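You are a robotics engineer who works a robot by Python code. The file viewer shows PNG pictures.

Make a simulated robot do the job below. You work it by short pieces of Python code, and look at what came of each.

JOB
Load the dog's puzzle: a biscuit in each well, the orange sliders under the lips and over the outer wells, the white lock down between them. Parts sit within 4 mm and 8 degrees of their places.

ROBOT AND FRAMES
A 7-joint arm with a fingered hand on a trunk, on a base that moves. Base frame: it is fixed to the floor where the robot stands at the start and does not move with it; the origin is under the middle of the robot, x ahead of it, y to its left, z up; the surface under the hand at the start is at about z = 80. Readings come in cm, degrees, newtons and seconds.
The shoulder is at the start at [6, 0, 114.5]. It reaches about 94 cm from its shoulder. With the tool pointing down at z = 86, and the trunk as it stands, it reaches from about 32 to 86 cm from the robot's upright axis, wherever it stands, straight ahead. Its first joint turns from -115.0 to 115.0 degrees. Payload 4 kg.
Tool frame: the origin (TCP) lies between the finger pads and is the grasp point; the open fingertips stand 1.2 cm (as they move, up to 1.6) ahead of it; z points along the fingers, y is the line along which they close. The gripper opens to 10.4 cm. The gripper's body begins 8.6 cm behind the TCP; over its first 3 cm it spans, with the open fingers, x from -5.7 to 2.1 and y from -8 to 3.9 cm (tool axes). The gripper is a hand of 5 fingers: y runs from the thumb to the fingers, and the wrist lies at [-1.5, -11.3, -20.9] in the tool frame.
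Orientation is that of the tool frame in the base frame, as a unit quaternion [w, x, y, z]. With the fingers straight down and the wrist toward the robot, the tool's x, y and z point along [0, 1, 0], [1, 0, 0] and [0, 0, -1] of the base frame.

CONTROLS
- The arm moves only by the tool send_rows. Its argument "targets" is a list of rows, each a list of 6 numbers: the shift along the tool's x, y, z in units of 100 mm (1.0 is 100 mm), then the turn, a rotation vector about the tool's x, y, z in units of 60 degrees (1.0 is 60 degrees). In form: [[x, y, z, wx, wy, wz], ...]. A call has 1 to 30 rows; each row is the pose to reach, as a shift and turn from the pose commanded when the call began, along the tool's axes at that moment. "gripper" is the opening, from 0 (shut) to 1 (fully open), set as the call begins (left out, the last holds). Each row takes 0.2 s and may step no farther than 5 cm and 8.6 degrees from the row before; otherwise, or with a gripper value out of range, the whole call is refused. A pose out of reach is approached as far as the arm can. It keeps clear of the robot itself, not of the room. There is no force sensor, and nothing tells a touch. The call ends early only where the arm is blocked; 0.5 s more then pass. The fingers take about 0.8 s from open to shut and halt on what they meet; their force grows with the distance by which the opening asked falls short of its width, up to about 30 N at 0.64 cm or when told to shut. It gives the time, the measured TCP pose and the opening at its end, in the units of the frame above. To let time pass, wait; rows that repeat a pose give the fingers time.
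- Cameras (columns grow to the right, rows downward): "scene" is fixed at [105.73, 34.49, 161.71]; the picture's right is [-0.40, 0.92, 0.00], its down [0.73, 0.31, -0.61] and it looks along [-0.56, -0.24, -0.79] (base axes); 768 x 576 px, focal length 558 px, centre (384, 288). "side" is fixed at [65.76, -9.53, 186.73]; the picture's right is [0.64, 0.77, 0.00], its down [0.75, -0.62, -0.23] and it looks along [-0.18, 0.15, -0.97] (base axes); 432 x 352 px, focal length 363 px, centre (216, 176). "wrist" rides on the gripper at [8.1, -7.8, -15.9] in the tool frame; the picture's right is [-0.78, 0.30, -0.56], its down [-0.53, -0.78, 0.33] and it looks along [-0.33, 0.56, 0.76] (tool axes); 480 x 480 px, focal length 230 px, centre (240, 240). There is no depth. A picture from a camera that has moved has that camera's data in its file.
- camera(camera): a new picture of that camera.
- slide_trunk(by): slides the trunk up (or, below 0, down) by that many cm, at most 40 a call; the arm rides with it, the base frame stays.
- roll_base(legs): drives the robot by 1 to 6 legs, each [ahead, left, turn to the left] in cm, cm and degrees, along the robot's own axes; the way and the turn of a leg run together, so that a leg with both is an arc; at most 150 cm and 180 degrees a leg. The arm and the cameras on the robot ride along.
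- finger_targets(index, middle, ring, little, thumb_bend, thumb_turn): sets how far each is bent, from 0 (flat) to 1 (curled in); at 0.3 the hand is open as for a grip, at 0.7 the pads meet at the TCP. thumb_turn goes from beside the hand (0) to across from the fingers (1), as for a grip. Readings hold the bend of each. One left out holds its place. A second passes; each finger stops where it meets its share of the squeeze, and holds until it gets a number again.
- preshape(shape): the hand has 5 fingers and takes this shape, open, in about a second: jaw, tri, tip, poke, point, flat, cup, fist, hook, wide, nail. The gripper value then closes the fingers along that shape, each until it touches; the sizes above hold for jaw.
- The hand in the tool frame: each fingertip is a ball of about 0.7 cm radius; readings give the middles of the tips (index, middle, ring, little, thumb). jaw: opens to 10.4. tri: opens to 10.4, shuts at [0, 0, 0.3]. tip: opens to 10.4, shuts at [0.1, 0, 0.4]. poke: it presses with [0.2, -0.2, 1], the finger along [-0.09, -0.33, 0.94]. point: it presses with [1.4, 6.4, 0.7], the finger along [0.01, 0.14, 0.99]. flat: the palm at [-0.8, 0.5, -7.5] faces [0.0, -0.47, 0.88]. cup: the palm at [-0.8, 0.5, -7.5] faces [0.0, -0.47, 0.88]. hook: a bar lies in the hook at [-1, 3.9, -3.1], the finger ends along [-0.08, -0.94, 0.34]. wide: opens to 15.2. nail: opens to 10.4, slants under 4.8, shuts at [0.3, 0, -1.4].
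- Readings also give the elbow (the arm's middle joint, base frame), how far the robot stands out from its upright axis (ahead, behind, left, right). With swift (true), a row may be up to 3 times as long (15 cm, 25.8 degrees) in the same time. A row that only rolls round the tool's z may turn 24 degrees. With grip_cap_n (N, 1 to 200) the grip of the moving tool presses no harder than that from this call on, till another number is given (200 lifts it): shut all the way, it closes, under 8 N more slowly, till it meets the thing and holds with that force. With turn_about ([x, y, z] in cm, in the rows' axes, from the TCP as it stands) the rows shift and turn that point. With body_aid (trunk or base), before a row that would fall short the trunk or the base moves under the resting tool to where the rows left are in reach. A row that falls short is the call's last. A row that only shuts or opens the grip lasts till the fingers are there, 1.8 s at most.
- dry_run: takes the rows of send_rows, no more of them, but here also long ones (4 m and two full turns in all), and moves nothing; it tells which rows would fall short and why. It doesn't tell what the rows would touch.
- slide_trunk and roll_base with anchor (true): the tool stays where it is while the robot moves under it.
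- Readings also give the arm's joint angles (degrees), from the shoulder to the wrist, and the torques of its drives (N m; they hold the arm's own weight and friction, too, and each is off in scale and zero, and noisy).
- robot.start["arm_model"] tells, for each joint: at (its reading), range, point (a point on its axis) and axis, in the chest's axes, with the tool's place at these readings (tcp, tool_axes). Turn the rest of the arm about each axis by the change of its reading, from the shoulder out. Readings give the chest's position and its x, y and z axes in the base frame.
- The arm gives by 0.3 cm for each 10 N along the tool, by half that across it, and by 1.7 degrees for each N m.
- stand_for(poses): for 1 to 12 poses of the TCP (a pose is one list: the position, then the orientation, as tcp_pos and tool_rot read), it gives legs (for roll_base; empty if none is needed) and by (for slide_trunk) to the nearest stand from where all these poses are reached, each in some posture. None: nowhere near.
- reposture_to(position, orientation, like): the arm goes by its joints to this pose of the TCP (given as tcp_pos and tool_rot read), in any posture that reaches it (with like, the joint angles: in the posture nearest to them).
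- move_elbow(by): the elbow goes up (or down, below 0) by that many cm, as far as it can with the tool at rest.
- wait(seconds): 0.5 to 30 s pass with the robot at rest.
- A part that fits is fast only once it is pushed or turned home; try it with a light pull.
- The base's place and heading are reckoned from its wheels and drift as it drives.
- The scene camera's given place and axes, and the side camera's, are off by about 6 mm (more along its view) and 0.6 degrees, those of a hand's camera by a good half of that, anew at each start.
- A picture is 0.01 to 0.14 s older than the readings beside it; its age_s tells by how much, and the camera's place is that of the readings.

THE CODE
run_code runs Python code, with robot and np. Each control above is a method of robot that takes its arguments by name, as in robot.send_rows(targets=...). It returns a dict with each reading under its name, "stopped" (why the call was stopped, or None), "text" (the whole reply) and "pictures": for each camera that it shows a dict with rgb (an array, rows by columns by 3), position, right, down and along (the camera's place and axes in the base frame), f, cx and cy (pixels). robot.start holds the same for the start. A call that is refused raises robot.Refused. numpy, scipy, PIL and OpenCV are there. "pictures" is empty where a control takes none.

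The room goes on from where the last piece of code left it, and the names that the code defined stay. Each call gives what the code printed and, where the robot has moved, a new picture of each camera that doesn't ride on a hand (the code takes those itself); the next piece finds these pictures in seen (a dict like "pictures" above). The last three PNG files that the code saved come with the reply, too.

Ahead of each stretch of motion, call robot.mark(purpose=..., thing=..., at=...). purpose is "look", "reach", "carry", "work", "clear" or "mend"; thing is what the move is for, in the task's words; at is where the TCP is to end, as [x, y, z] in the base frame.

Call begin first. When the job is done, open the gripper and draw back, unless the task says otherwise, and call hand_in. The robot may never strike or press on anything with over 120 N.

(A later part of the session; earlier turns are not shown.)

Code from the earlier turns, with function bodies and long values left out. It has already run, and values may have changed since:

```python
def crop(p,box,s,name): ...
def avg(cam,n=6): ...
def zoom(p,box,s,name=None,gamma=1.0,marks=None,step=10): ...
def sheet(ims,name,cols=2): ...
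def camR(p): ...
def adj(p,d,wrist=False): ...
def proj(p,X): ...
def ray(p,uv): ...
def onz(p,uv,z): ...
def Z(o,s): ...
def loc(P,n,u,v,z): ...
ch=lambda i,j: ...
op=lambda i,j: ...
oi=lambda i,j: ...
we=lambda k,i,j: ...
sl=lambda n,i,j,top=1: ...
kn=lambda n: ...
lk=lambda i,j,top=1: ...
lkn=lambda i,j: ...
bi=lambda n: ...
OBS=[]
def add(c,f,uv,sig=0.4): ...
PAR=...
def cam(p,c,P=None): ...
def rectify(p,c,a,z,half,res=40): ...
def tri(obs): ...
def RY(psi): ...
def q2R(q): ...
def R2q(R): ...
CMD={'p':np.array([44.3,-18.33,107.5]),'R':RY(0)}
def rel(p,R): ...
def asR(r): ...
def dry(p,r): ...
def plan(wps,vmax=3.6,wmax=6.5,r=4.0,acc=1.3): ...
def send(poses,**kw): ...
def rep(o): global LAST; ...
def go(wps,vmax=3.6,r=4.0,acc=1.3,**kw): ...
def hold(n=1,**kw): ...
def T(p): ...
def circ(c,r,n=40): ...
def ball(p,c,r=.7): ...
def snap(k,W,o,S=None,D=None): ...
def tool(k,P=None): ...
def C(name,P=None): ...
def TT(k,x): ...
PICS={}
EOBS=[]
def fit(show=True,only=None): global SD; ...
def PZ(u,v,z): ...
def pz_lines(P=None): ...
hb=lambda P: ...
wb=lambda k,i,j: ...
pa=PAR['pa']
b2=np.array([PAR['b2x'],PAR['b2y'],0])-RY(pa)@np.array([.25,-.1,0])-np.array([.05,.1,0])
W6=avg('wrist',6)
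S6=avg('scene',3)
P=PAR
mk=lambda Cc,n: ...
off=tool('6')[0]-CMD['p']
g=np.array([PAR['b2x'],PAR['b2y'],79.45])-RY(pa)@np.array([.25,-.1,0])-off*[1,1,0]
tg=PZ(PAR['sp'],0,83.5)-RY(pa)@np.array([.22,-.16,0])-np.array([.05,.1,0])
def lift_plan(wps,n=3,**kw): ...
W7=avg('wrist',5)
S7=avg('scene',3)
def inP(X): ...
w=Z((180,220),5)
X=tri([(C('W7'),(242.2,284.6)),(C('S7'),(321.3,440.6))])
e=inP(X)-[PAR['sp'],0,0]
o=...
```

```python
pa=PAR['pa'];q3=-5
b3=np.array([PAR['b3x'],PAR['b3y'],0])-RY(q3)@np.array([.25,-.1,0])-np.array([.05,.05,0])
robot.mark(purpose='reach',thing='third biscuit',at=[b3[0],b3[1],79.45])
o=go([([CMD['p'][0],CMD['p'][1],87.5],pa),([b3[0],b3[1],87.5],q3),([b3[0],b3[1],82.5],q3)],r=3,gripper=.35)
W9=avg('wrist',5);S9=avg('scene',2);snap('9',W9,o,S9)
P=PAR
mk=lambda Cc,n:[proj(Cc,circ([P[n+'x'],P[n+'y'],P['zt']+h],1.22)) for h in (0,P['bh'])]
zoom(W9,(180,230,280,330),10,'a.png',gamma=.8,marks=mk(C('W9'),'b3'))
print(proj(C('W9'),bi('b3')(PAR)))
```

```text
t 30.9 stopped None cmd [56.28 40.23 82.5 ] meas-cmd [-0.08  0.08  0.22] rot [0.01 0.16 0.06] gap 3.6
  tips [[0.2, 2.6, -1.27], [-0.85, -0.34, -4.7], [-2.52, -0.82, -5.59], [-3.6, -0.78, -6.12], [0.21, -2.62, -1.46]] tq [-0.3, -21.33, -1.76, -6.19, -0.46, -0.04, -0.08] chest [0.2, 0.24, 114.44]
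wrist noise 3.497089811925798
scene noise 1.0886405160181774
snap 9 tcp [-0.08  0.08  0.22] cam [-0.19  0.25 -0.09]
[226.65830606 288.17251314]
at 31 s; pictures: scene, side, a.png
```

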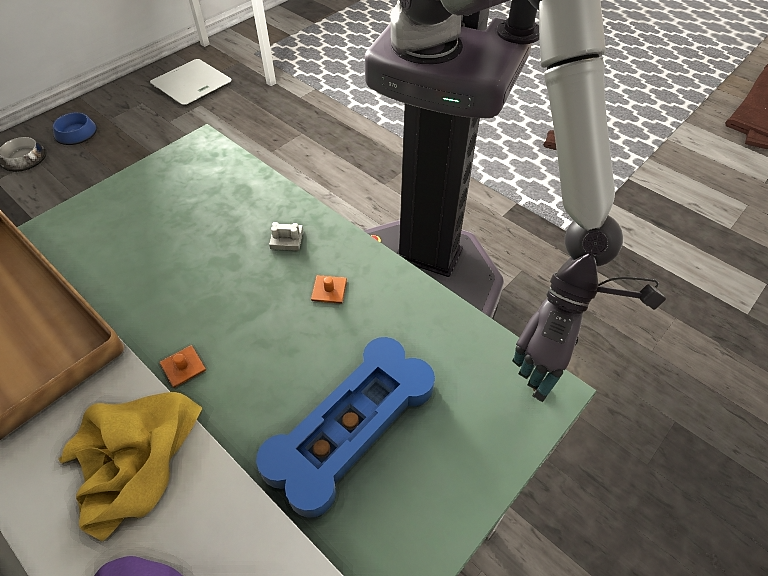

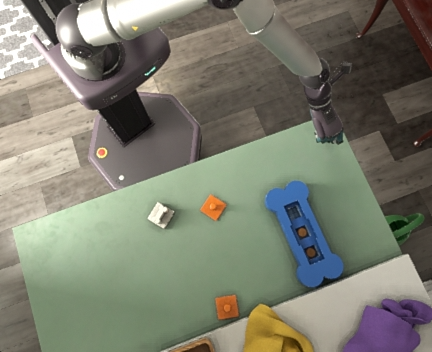

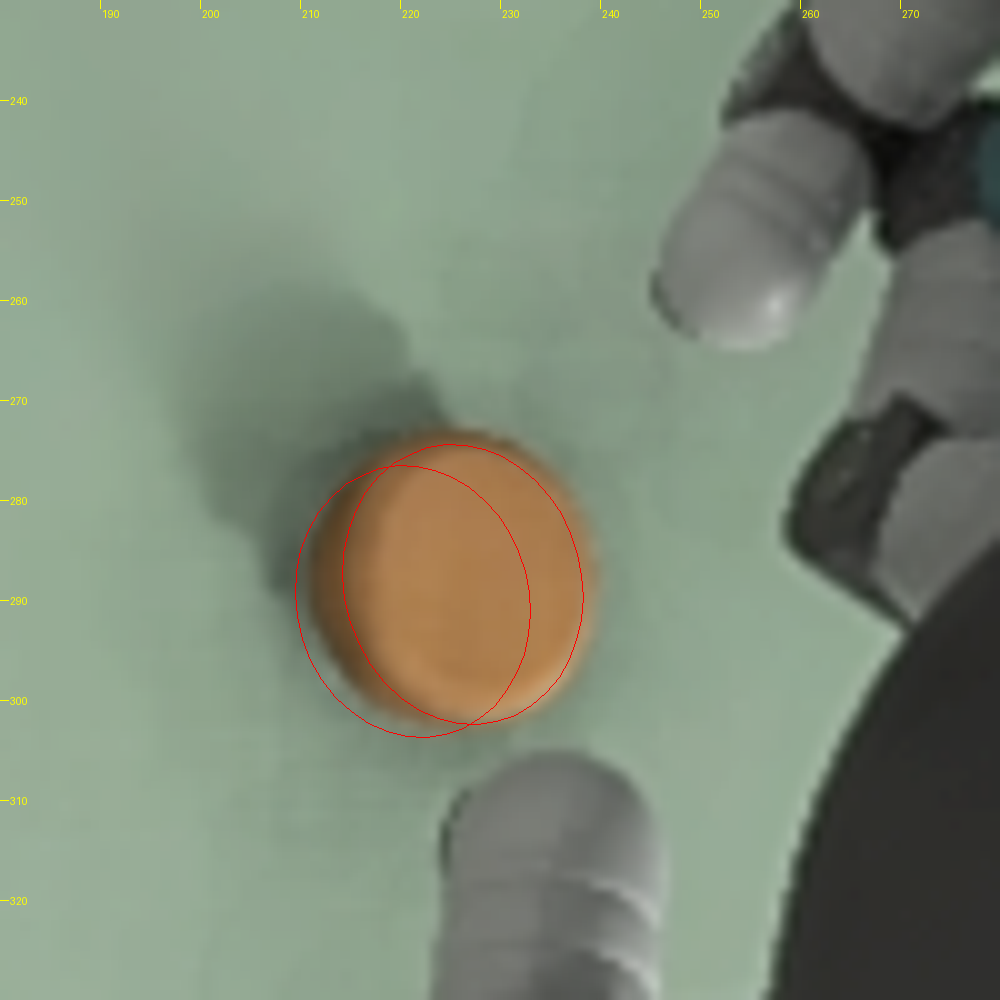

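```python
add('W9',bi('b3'),(228.0,287.3),.5)
fit(False)
off=tool('9')[0]-CMD['p'];print(off,PAR['b3x'],PAR['b3y'],PAR['zt'])
g=np.array([PAR['b3x'],PAR['b3y'],79.4])-RY(q3)@np.array([.25,-.1,0])-off*[1,1,0]
robot.mark(purpose='reach',thing='third biscuit',at=list(g))
o=go([([g[0],g[1],81.3],q3),(g,q3)],vmax=1.4,acc=.7,r=1)
o=hold(1,gripper=0,grip_cap_n=5)
assert 1.7<o['finger_gap']<2.6
pa=PAR['pa']
tg=PZ(-PAR['sp'],0,83.4)-RY(pa)@np.array([.25,-.16,0])-np.array([.0,.1,0])
robot.mark(purpose='carry',thing='third biscuit to the near well',at=list(tg))
o=send(lift_plan([([g[0],g[1],87.5],q3),([tg[0],tg[1],87.5],pa),(tg,pa)],r=3,acc=1.0))
W10=avg('wrist',6);S10=avg('scene',3);snap('10',W10,o,S10)
sheet([zoom(W10,(180,220,300,340),6,gamma=.7,marks=[proj(C('W10'),l) for l in pz_lines()]),zoom(S10,(335,350,415,430),9,gamma=.7)],'a.png')
zoom(W10,(170,150,330,340),6,'b.png',gamma=.6)
```

```text
[-0.16304129  0.18755243  0.04295755] 56.32447495930777 40.49389387743572 80.12932200487408
t 32.1 stopped None cmd [56.57 40.05 79.4 ] meas-cmd [ 0.04  0.   -0.03] rot [ 0.01  0.16 -0.03] gap 3.6
  tips [[0.2, 2.6, -1.27], [-0.85, -0.34, -4.7], [-2.52, -0.82, -5.59], [-3.6, -0.78, -6.12], [0.21, -2.62, -1.46]] tq [0.13, -21.55, -2.06, -5.8, -0.44, -0.07, -0.05] chest [0.2, 0.24, 114.43]
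t 33.8 stopped None cmd [56.57 40.05 79.4 ] meas-cmd [ 0.02 -0.01 -0.02] rot [0.01 0.16 0.06] gap 1.9
  tips [[0.22, 1.6, -1.3], [-0.9, -0.39, -5.39], [-2.43, -0.63, -6.02], [-3.57, -0.8, -6.72], [0.24, -1.94, -1.42]] tq [0.17, -21.76, -1.6, -5.58, -0.34, -0.15, -0.14] chest [0.19, 0.23, 114.43]
t 37.6 stopped None cmd [68.46 16.75 83.4 ] meas-cmd [ 0.02 -0.04 -0.01] rot [0.03 0.16 0.27] gap 1.89
  tips [[0.22, 1.6, -1.3], [-0.9, -0.18, -5.7], [-2.49, -0.52, -6.45], [-3.59, -0.66, -6.88], [0.24, -1.94, -1.42]] tq [-0.13, -20.93, -1.44, -6.39, -0.33, -0.04, -0.07] chest [0.31, 0.16, 114.44]
wrist noise 3.571158033472684
scene noise 1.0861028441330711
snap 10 tcp [ 0.02 -0.04 -0.01] cam [-0.08 -0.02 -0.17]
at 38 s; pictures: scene, side, a.png, b.png
```

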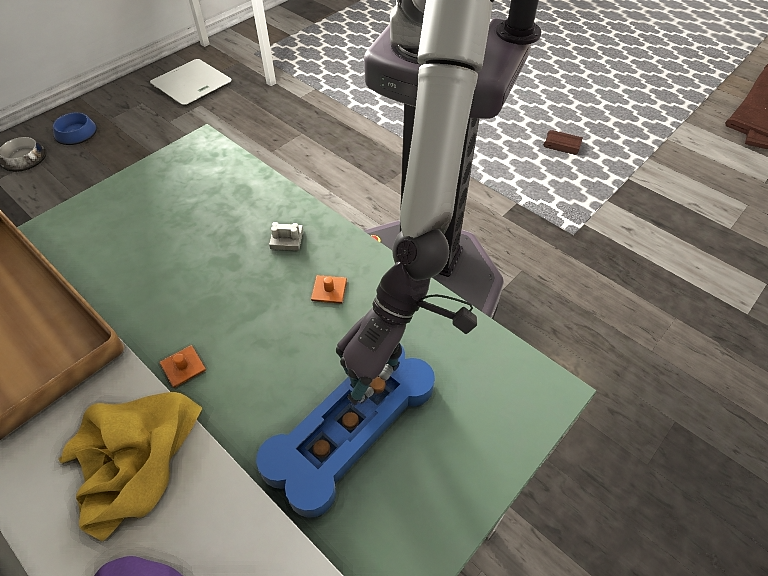

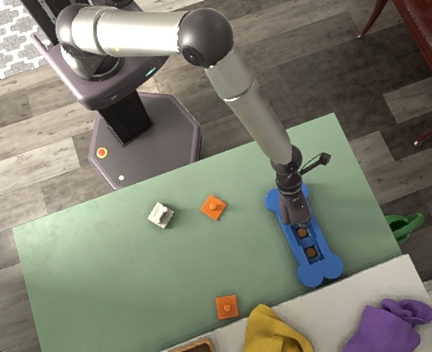

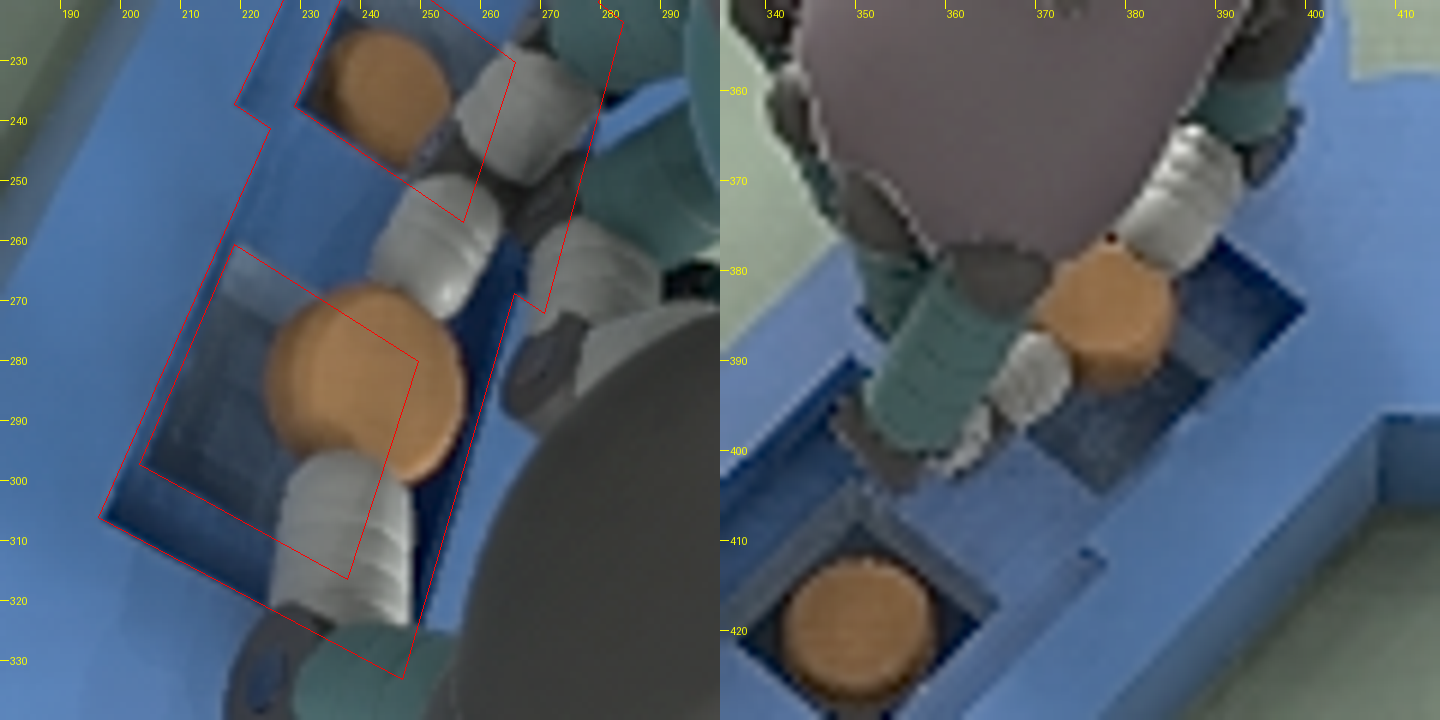

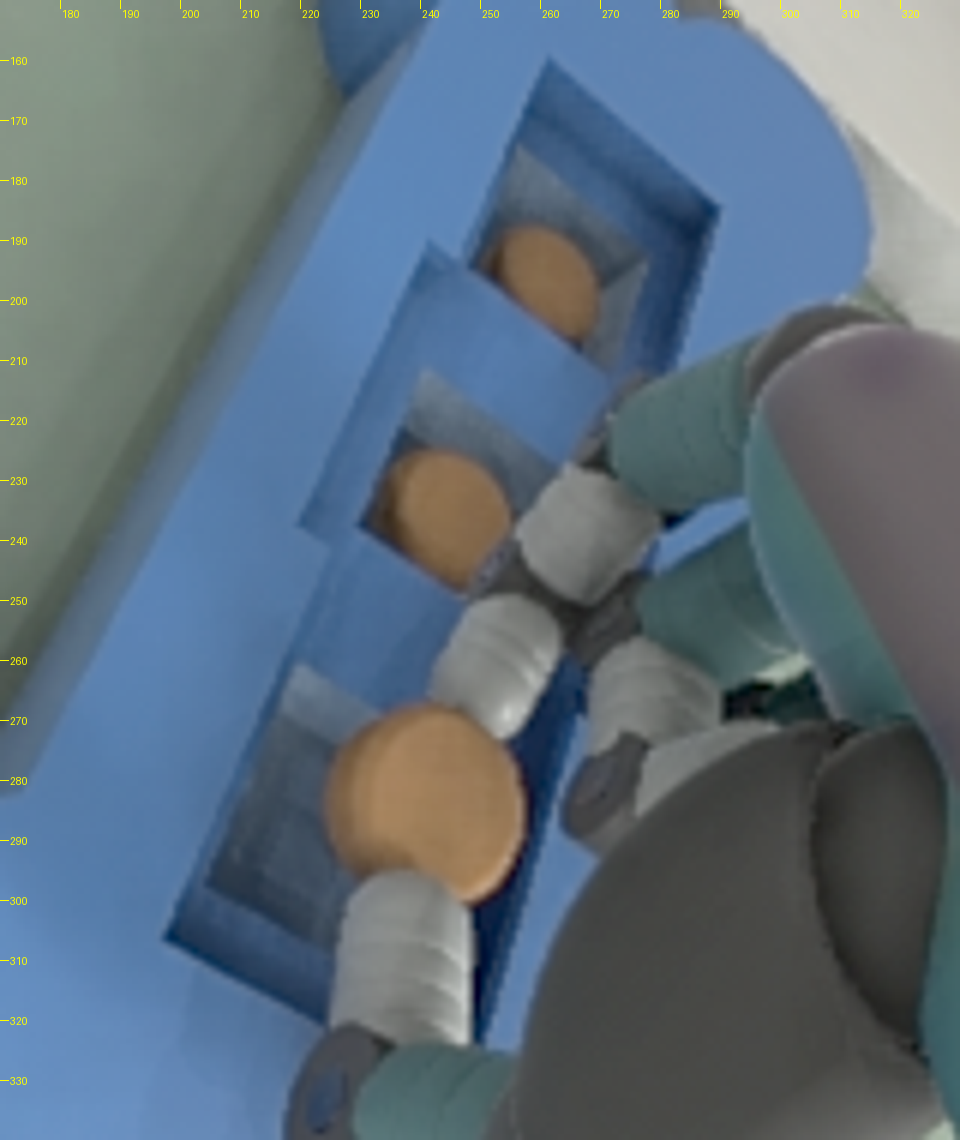

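```python
X=tri([(C('W10'),(241.0,284.0)),(C('S10'),(377.8,385))]);e=inP(X)+[PAR['sp'],0,0];print(e)
assert np.abs(e[:2]).max()<.3
robot.mark(purpose='clear',thing='third biscuit',at=[CMD['p'][0],CMD['p'][1],88])
o=hold(1,gripper=.33)
A=np.array([PAR['Ax'],PAR['Ay']]);qa=PAR['Aa']
robot.mark(purpose='reach',thing='first orange slider',at=[A[0],A[1],82.3])
o=go([([CMD['p'][0],CMD['p'][1],89],pa),([A[0],A[1]-.1,91],qa)],r=3)
o=robot.preshape(shape='tip');rep(o)
o=go([([A[0],A[1]-.1,85.5],qa)],gripper=.33,vmax=1.8,acc=.8)
W11=avg('wrist',8);S11=avg('scene',4);D11=avg('side',3);snap('11',W11,o,S11,D11)
def sq_lines(n,P=None,su=None,sv=None,h=None):
    P=P or PAR;f=(lambda i,j,t:sl(n,i,j,t)) if n!='l' else lk
    return [np.array([f(i,j,t)(P) for i,j in [(-1,-1),(1,-1),(1,1),(-1,1),(-1,-1)]]) for t in (0,1)]
zoom(W11,(150,220,300,370),7,'a.png',gamma=.8,marks=[proj(C('W11'),l) for l in sq_lines('A')])
zoom(S11,(270,200,390,320),8,'b.png',gamma=.8)
zoom(S11,(290,355,410,475),6,'c.png',gamma=.8)
```

```text
[-8.36337621e-02  1.17764655e-01  8.46493637e+01]
t 39.1 stopped None cmd [68.46 16.75 83.4 ] meas-cmd [0.02 0.   0.  ] rot [0.09 0.07 0.11] gap 3.54
  tips [[0.25, 2.44, -1.36], [-0.95, -0.42, -4.68], [-2.51, -0.57, -5.65], [-3.6, -0.76, -6.31], [0.18, -2.53, -1.48]] tq [0.16, -21.33, -1.56, -5.8, -0.29, 0.05, -0.09] chest [0.31, 0.16, 114.44]
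t 41.7 stopped None cmd [51.92  0.19 91.  ] meas-cmd [-0.14 -0.04 -0.05] rot [ 0.07  0.09 -0.16] gap 3.54
  tips [[0.25, 2.44, -1.36], [-0.95, -0.42, -4.68], [-2.48, -0.71, -5.59], [-3.64, -0.79, -6.22], [0.18, -2.53, -1.48]] tq [0.38, -14.14, -2.1, -3.9, 0.23, 0.54, -0.1] chest [0.19, 0.15, 114.46]
t 42.6 stopped None cmd [51.92  0.19 91.  ] meas-cmd [-0.15 -0.05 -0.07] rot [ 0.04  0.25 -0.16] gap 10.04
  tips [[-0.04, 5.63, 0.34], [-0.95, -0.42, -4.68], [-2.48, -0.71, -5.59], [-3.64, -0.79, -6.22], [0.05, -5.87, 0.24]] tq [0.07, -14.03, -1.89, -4.19, 0.3, 0.44, -0.12] chest [0.19, 0.17, 114.46]
t 44.3 stopped None cmd [51.92  0.19 85.5 ] meas-cmd [ 0.13 -0.12 -0.02] rot [ 0.04  0.25 -0.16] gap 3.49
  tips [[-0.01, 2.29, 0.38], [-0.9, -0.41, -4.75], [-2.48, -0.71, -5.59], [-3.64, -0.79, -6.22], [0.04, -2.47, 0.26]] tq [-0.15, -15.3, -2.27, -3.17, 0.35, 0.59, -0.14] chest [0.2, -0.03, 114.57]
wrist noise 3.502661707577853
scene noise 1.0868171443310457
side noise 1.0963660029824125
snap 11 tcp [ 0.13 -0.12 -0.02] cam [-0.14  0.09 -0.02]
at 44 s; pictures: scene, side, a.png, b.png, c.png
```

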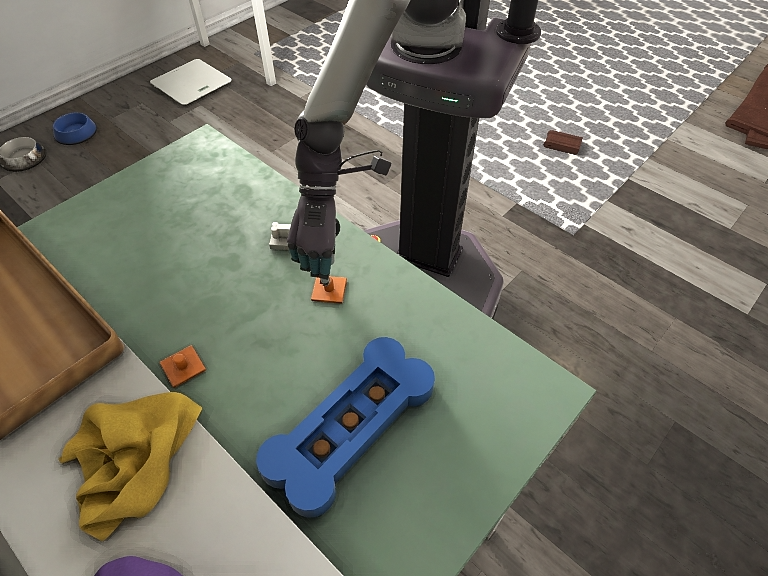

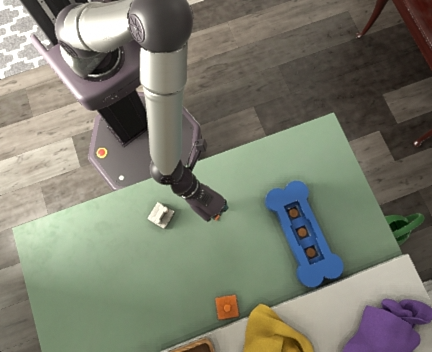

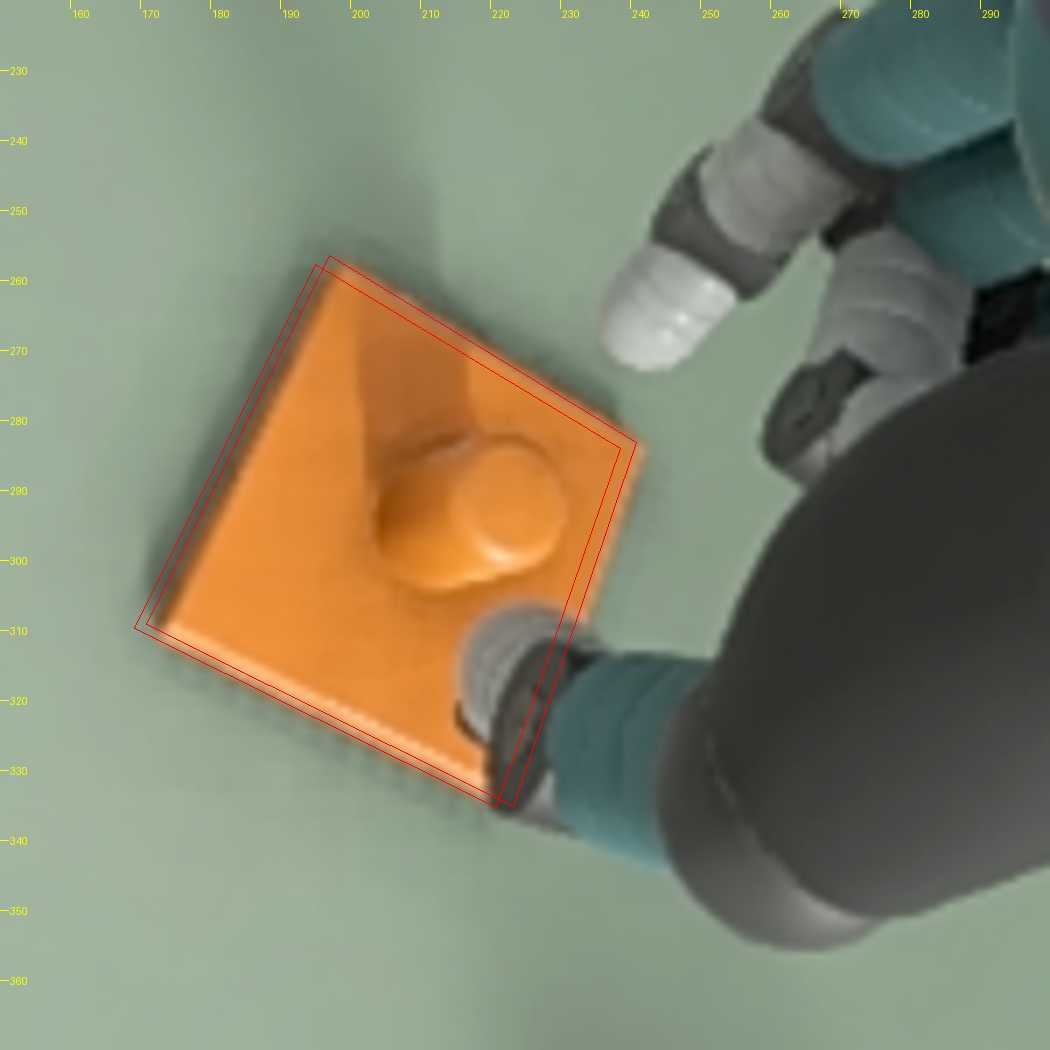

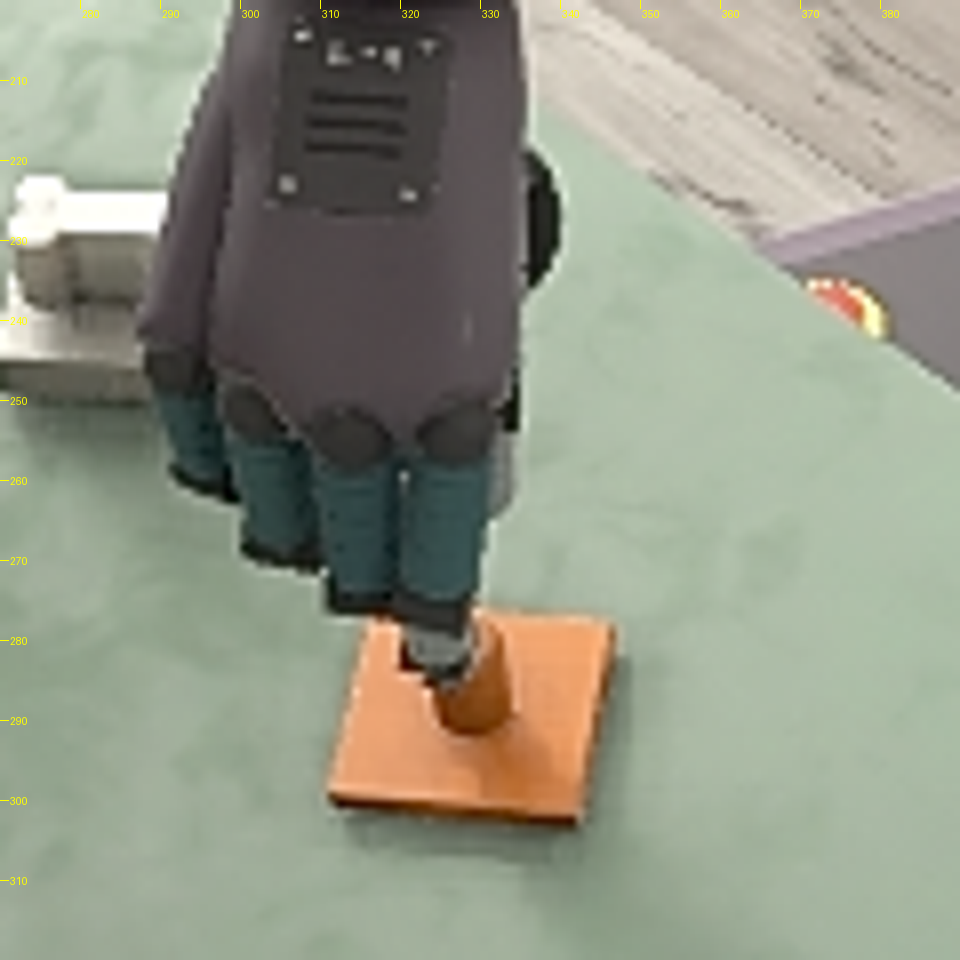

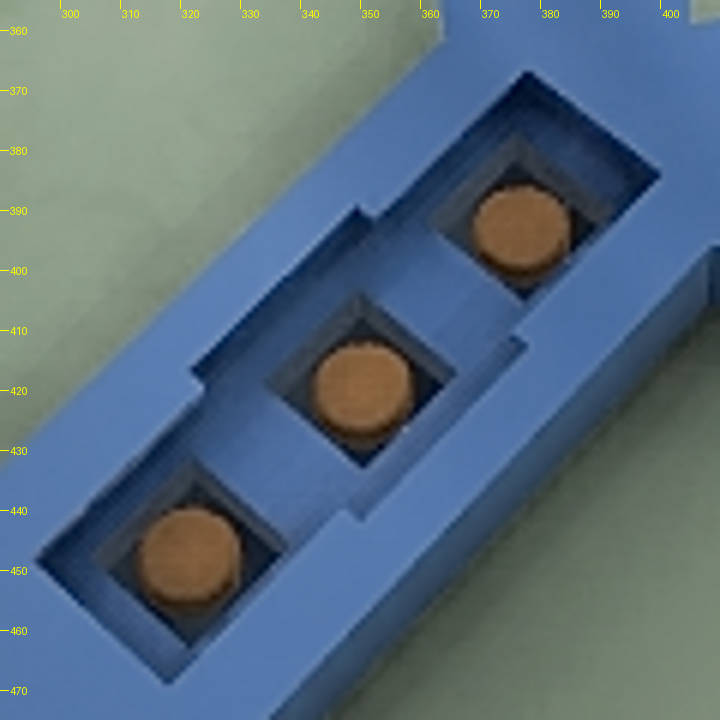

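```python
from scipy.ndimage import map_coordinates
def chan(pic,kind):
    a=pic['rgb'].astype(float);R_,G_,B_=a[...,0],a[...,1],a[...,2]
    if kind=='o': return R_-G_
    if kind=='ob': return R_-B_
    if kind=='R': return R_
    if kind=='B': return B_
    return .3*R_+.59*G_+.11*B_
def find_edge(name,f,kind,t0=.1,t1=.9,n=3,rng=2.5,sign=0,P=None,show=False):
    P=P or PAR;Cc=C(name,P);A,B=f(P);img=chan(PICS[name][0],kind);out=[]
    ts=np.linspace(t0,t1,n+1)
    a,b=proj(Cc,np.array([A,B]));d=(b-a)/np.linalg.norm(b-a);nn=np.array([-d[1],d[0]]);s=np.arange(-rng-1,rng+1.01,.1)
    for i in range(n):
        q=proj(Cc,A+np.linspace(ts[i],ts[i+1],25)[:,None]*(B-A))
        pts=q[:,None,:]+s[None,:,None]*nn
        pr=map_coordinates(img,[pts[...,1]-.5,pts[...,0]-.5],order=3,prefilter=True).mean(0)
        g=pr[10:]-pr[:-10];sg=(s[10:]+s[:-10])/2
        gg=np.abs(g) if sign==0 else sign*g
        gg=np.where(np.abs(sg)<=rng,gg,-1e9);j=np.argmax(gg)
        wv=np.clip(gg-.6*gg[j],0,None)*(np.abs(sg-sg[j])<1.2);e=(wv*sg).sum()/wv.sum()
        out.append(q.mean(0)+e*nn)
        if show: print(name,round(e,2),round(g[j],1),end=' | ')
    if show: print()
    return np.array(out)
def seg(f1,f2): return lambda P:(f1(P),f2(P))
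def adde(name,f,kind,sig=.25,**kw):
    EOBS.append((name,f,find_edge(name,f,kind,**kw),sig))
w=Z((150,220),7)
tmp=len(OBS)
for f,uv in [(sl('A',1,1),(343,262)),(sl('A',1,-1),(646,447)),(sl('A',-1,1),(165,620)),(kn('A'),(511,501))]: add('W11',f,w(*uv),.6)
add('W11',TT('11',[0.0,2.35,.38]),w(652,312),1.2)
w=Z((170,150),6)
for f,uv in [(ch(1,1),(549,56)),(ch(1,-1),(721,208)),(op(1,1),(429,238)),(op(-1,1),(298,524)),(oi(-1,1),(331,547)),(ch(-1,1),(161,939)),(we(0,1,1),(423,366)),(we(0,-1,1),(357,525)),(we(-1,1,1),(298,664)),(we(-1,-1,1),(203,885)),(we(1,1,1),(521,145)),(we(1,1,-1),(651,257))]: add('W10',f,w(*uv),.5)
fit(False)
# drop the rough hand-picked plate corners' pull on size: use edges
for i,ob in enumerate(OBS):
    if 35+4<=i<=68 and ob[0] in('S0','D0','W0'): OBS[i]=(ob[0],ob[1],ob[2],ob[3]*1.5)
A_=lambda i,j,t=1:sl('A',i,j,t)
adde('W11',seg(A_(1,1),A_(1,-1)),'o',show=True)
adde('W11',seg(A_(1,-1),A_(-1,-1)),'o',t1=.45,n=2,show=True)
adde('W11',seg(A_(-1,1,0),A_(-1,-1,0)),'o',t1=.85,show=True)
adde('W11',seg(A_(-1,1),A_(1,1)),'R',show=True)
adde('W11',seg(A_(-1,1),A_(-1,-1)),'L',t1=.85,sign=1,show=True,sig=.4)
fit()
zoom(W11,(160,245,260,345),11,'a.png',gamma=.8,marks=[proj(C('W11'),l) for l in sq_lines('A')]+[proj(C('W11'),circ([PAR['Ax'],PAR['Ay'],PAR['zt']+h],.85)) for h in (PAR['sh'],PAR['kh'])]+[p for e in EOBS for p in e[2]])
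```

```text
W11 -0.07 31.2 | W11 -0.09 35.1 | W11 -0.15 37.4 | 
W11 0.21 38.5 | W11 0.22 39.6 | 
W11 0.62 -36.1 | W11 0.61 -36.1 | W11 0.52 -35.8 | 
W11 0.57 59.5 | W11 0.41 60.9 | W11 0.23 51.7 | 
W11 -1.19 31.3 | W11 -1.34 36.6 | W11 -1.4 38.1 | 
px=74.13±0.07  py=15.30±0.09  pa=-17.90±0.11  L=8.90±0.03  Wl=2.32±0.01  Lo=3.03±0.01  Wo=2.93±0.02  H=3.73±0.10  Hf=2.64±0.10  sp=6.02±0.02  wh=1.72±0.01  zt=80.02±0.13  Ax=51.96±0.07  Ay=0.29±0.09  Aa=17.31±0.32  Bx=75.97±0.08  By=-14.54±0.11  Ba=-30.48±0.62  su=2.81±0.02  sv=2.83±0.02  sh=0.74±0.09  kh=2.98±0.11  lx=43.95±0.08  ly=-13.09±0.09  la=20.11±0.43  lu=2.85±0.03  lv=2.89±0.03  lh=1.39±0.11  lH=3.59±0.10  bu=0.61±0.04  bv=1.92±0.03  bh=1.04±0.10  b1x=36.53±0.09  b1y=-35.93±0.12  b2x=68.45±0.09  b2y=30.95±0.11  b3x=56.32±0.10  b3y=40.52±0.11  S0_=0.09±0.25  S1_=-0.16±0.24  S2_=0.84±0.21  S3_=-0.01±0.14  S4_=-0.12±0.14  S5_=-0.15±0.11  D0_=0.05±0.40  D1_=-0.31±0.45  D2_=-0.55±0.23  D3_=0.33±0.24  D4_=-0.26±0.20  D5_=0.03±0.11  W0_=0.08±0.07  W1_=-0.26±0.08  W2_=0.11±0.14  W3_=0.30±0.14  W4_=-0.28±0.15  W5_=-0.09±0.12  hx=0.27±0.10  hy=-0.16±0.09  hz=-1.38±0.17  wd=1.56±0.08
rms 0.5096811846502318
edge 4 W11 [[186.1, 314.5], [199.5, 321.0], [212.2, 327.4]] [-0.95 -1.08 -1.1 ]
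at 44 s; pictures: a.png
```

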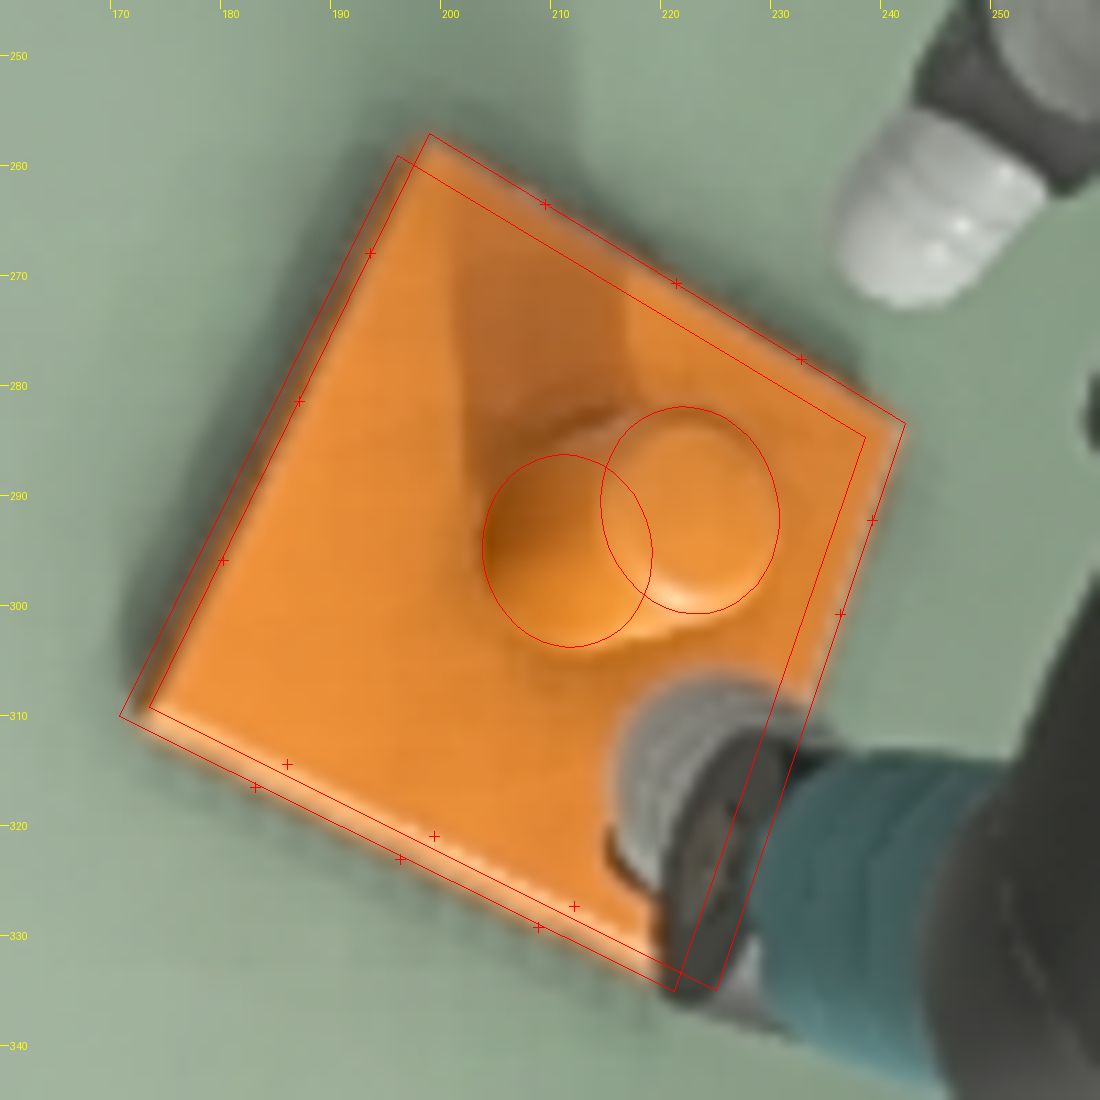

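```python
EOBS.pop(4);fit(False)
print({k:round(PAR[k],2) for k in ['su','sv','sh','kh','zt','Ax','Ay','Aa','px','py','pa','H','Hf']})
off=tool('11')[0]-CMD['p'];print(off)
qa=PAR['Aa']
g=np.array([PAR['Ax'],PAR['Ay'],82.35])-RY(qa)@np.array([.03,-.08,0])-off*[1,1,0]
robot.mark(purpose='reach',thing='first orange slider',at=list(g))
o=go([(g,qa)],vmax=1.4,acc=.7)
o=hold(1,gripper=0,grip_cap_n=10)
W12=avg('wrist',4);snap('12',W12,o)
print(o['finger_gap'])
assert 1.1<o['finger_gap']<2.0
pa=PAR['pa']
tg=PZ(0,0,82.35+PAR['H']+.9)-RY(pa)@np.array([.03,-.08,0])-np.array([.03,.08,0])
robot.mark(purpose='carry',thing='first orange slider to the middle opening',at=list(PZ(0,0,85)))
o=send(lift_plan([([g[0],g[1],89.5],qa),([tg[0],tg[1],89.5],pa),(tg,pa)],n=2,r=3,acc=1.0,vmax=3))
W13=avg('wrist',10);S13=avg('scene',5);D13=avg('side',3);snap('13',W13,o,S13,D13)
zoom(W12,(170,230,290,350),6,'a.png',gamma=.8,marks=[proj(C('W12'),l) for l in sq_lines('A')])
zoom(W13,(160,210,300,350),8,'b.png',gamma=.7,marks=[proj(C('W13'),l) for l in pz_lines()])
zoom(S13,(300,365,400,465),10,'c.png',gamma=.7)
```

```text
{'su': np.float64(2.84), 'sv': np.float64(2.83), 'sh': np.float64(0.54), 'kh': np.float64(2.83), 'zt': np.float64(80.13), 'Ax': np.float64(51.95), 'Ay': np.float64(0.27), 'Aa': np.float64(17.32), 'px': np.float64(74.14), 'py': np.float64(15.29), 'pa': np.float64(-17.89), 'H': np.float64(3.58), 'Hf': np.float64(2.48)}
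[-0.04925592  0.09243408 -0.02937765]
t 45.5 stopped None cmd [52.09  0.18 82.35] meas-cmd [-0.01  0.05  0.12] rot [ 0.14  0.18 -0.17] gap 3.66
  tips [[-0.07, 2.44, 0.39], [-0.88, -0.4, -4.68], [-2.48, -0.71, -5.59], [-3.64, -0.76, -6.17], [-0.06, -2.54, 0.29]] tq [-0.38, -15.64, -2.4, -3.0, 0.36, 0.68, -0.14] chest [0.21, -0.03, 114.57]
t 47.5 stopped None cmd [52.09  0.18 82.35] meas-cmd [0.01 0.05 0.1 ] rot [ 0.04  0.25 -0.17] gap 1.39
  tips [[0.06, 1.21, 0.4], [-0.85, -0.39, -5.46], [-2.51, -0.68, -6.22], [-3.61, -0.8, -6.73], [0.03, -1.47, 0.32]] tq [0.02, -16.17, -2.53, -2.68, 0.29, 0.63, -0.12] chest [0.21, -0.03, 114.57]
wrist noise 1.2629297781817217
snap 12 tcp [0.01 0.05 0.1 ] cam [-0.22 -0.01 -0.05]
1.39
t 51.3 stopped None cmd [74.18 15.16 86.83] meas-cmd [ 0.02 -0.07  0.08] rot [0.   0.   0.16] gap 1.51
  tips [[0.14, 1.3, 0.37], [-0.94, -0.18, -5.94], [-2.48, -0.4, -6.59], [-3.74, -0.57, -7.0], [0.0, -1.42, 0.3]] tq [-0.3, -22.44, 0.2, -7.13, -0.5, 0.3, -0.09] chest [0.28, 0.2, 114.51]
wrist noise 2.662302000120235
scene noise 1.0874244318783215
side noise 1.09575910118681
snap 13 tcp [ 0.02 -0.07  0.08] cam [-0.05  0.11 -0.03]
at 51 s; pictures: scene, side, a.png, b.png, c.png
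```

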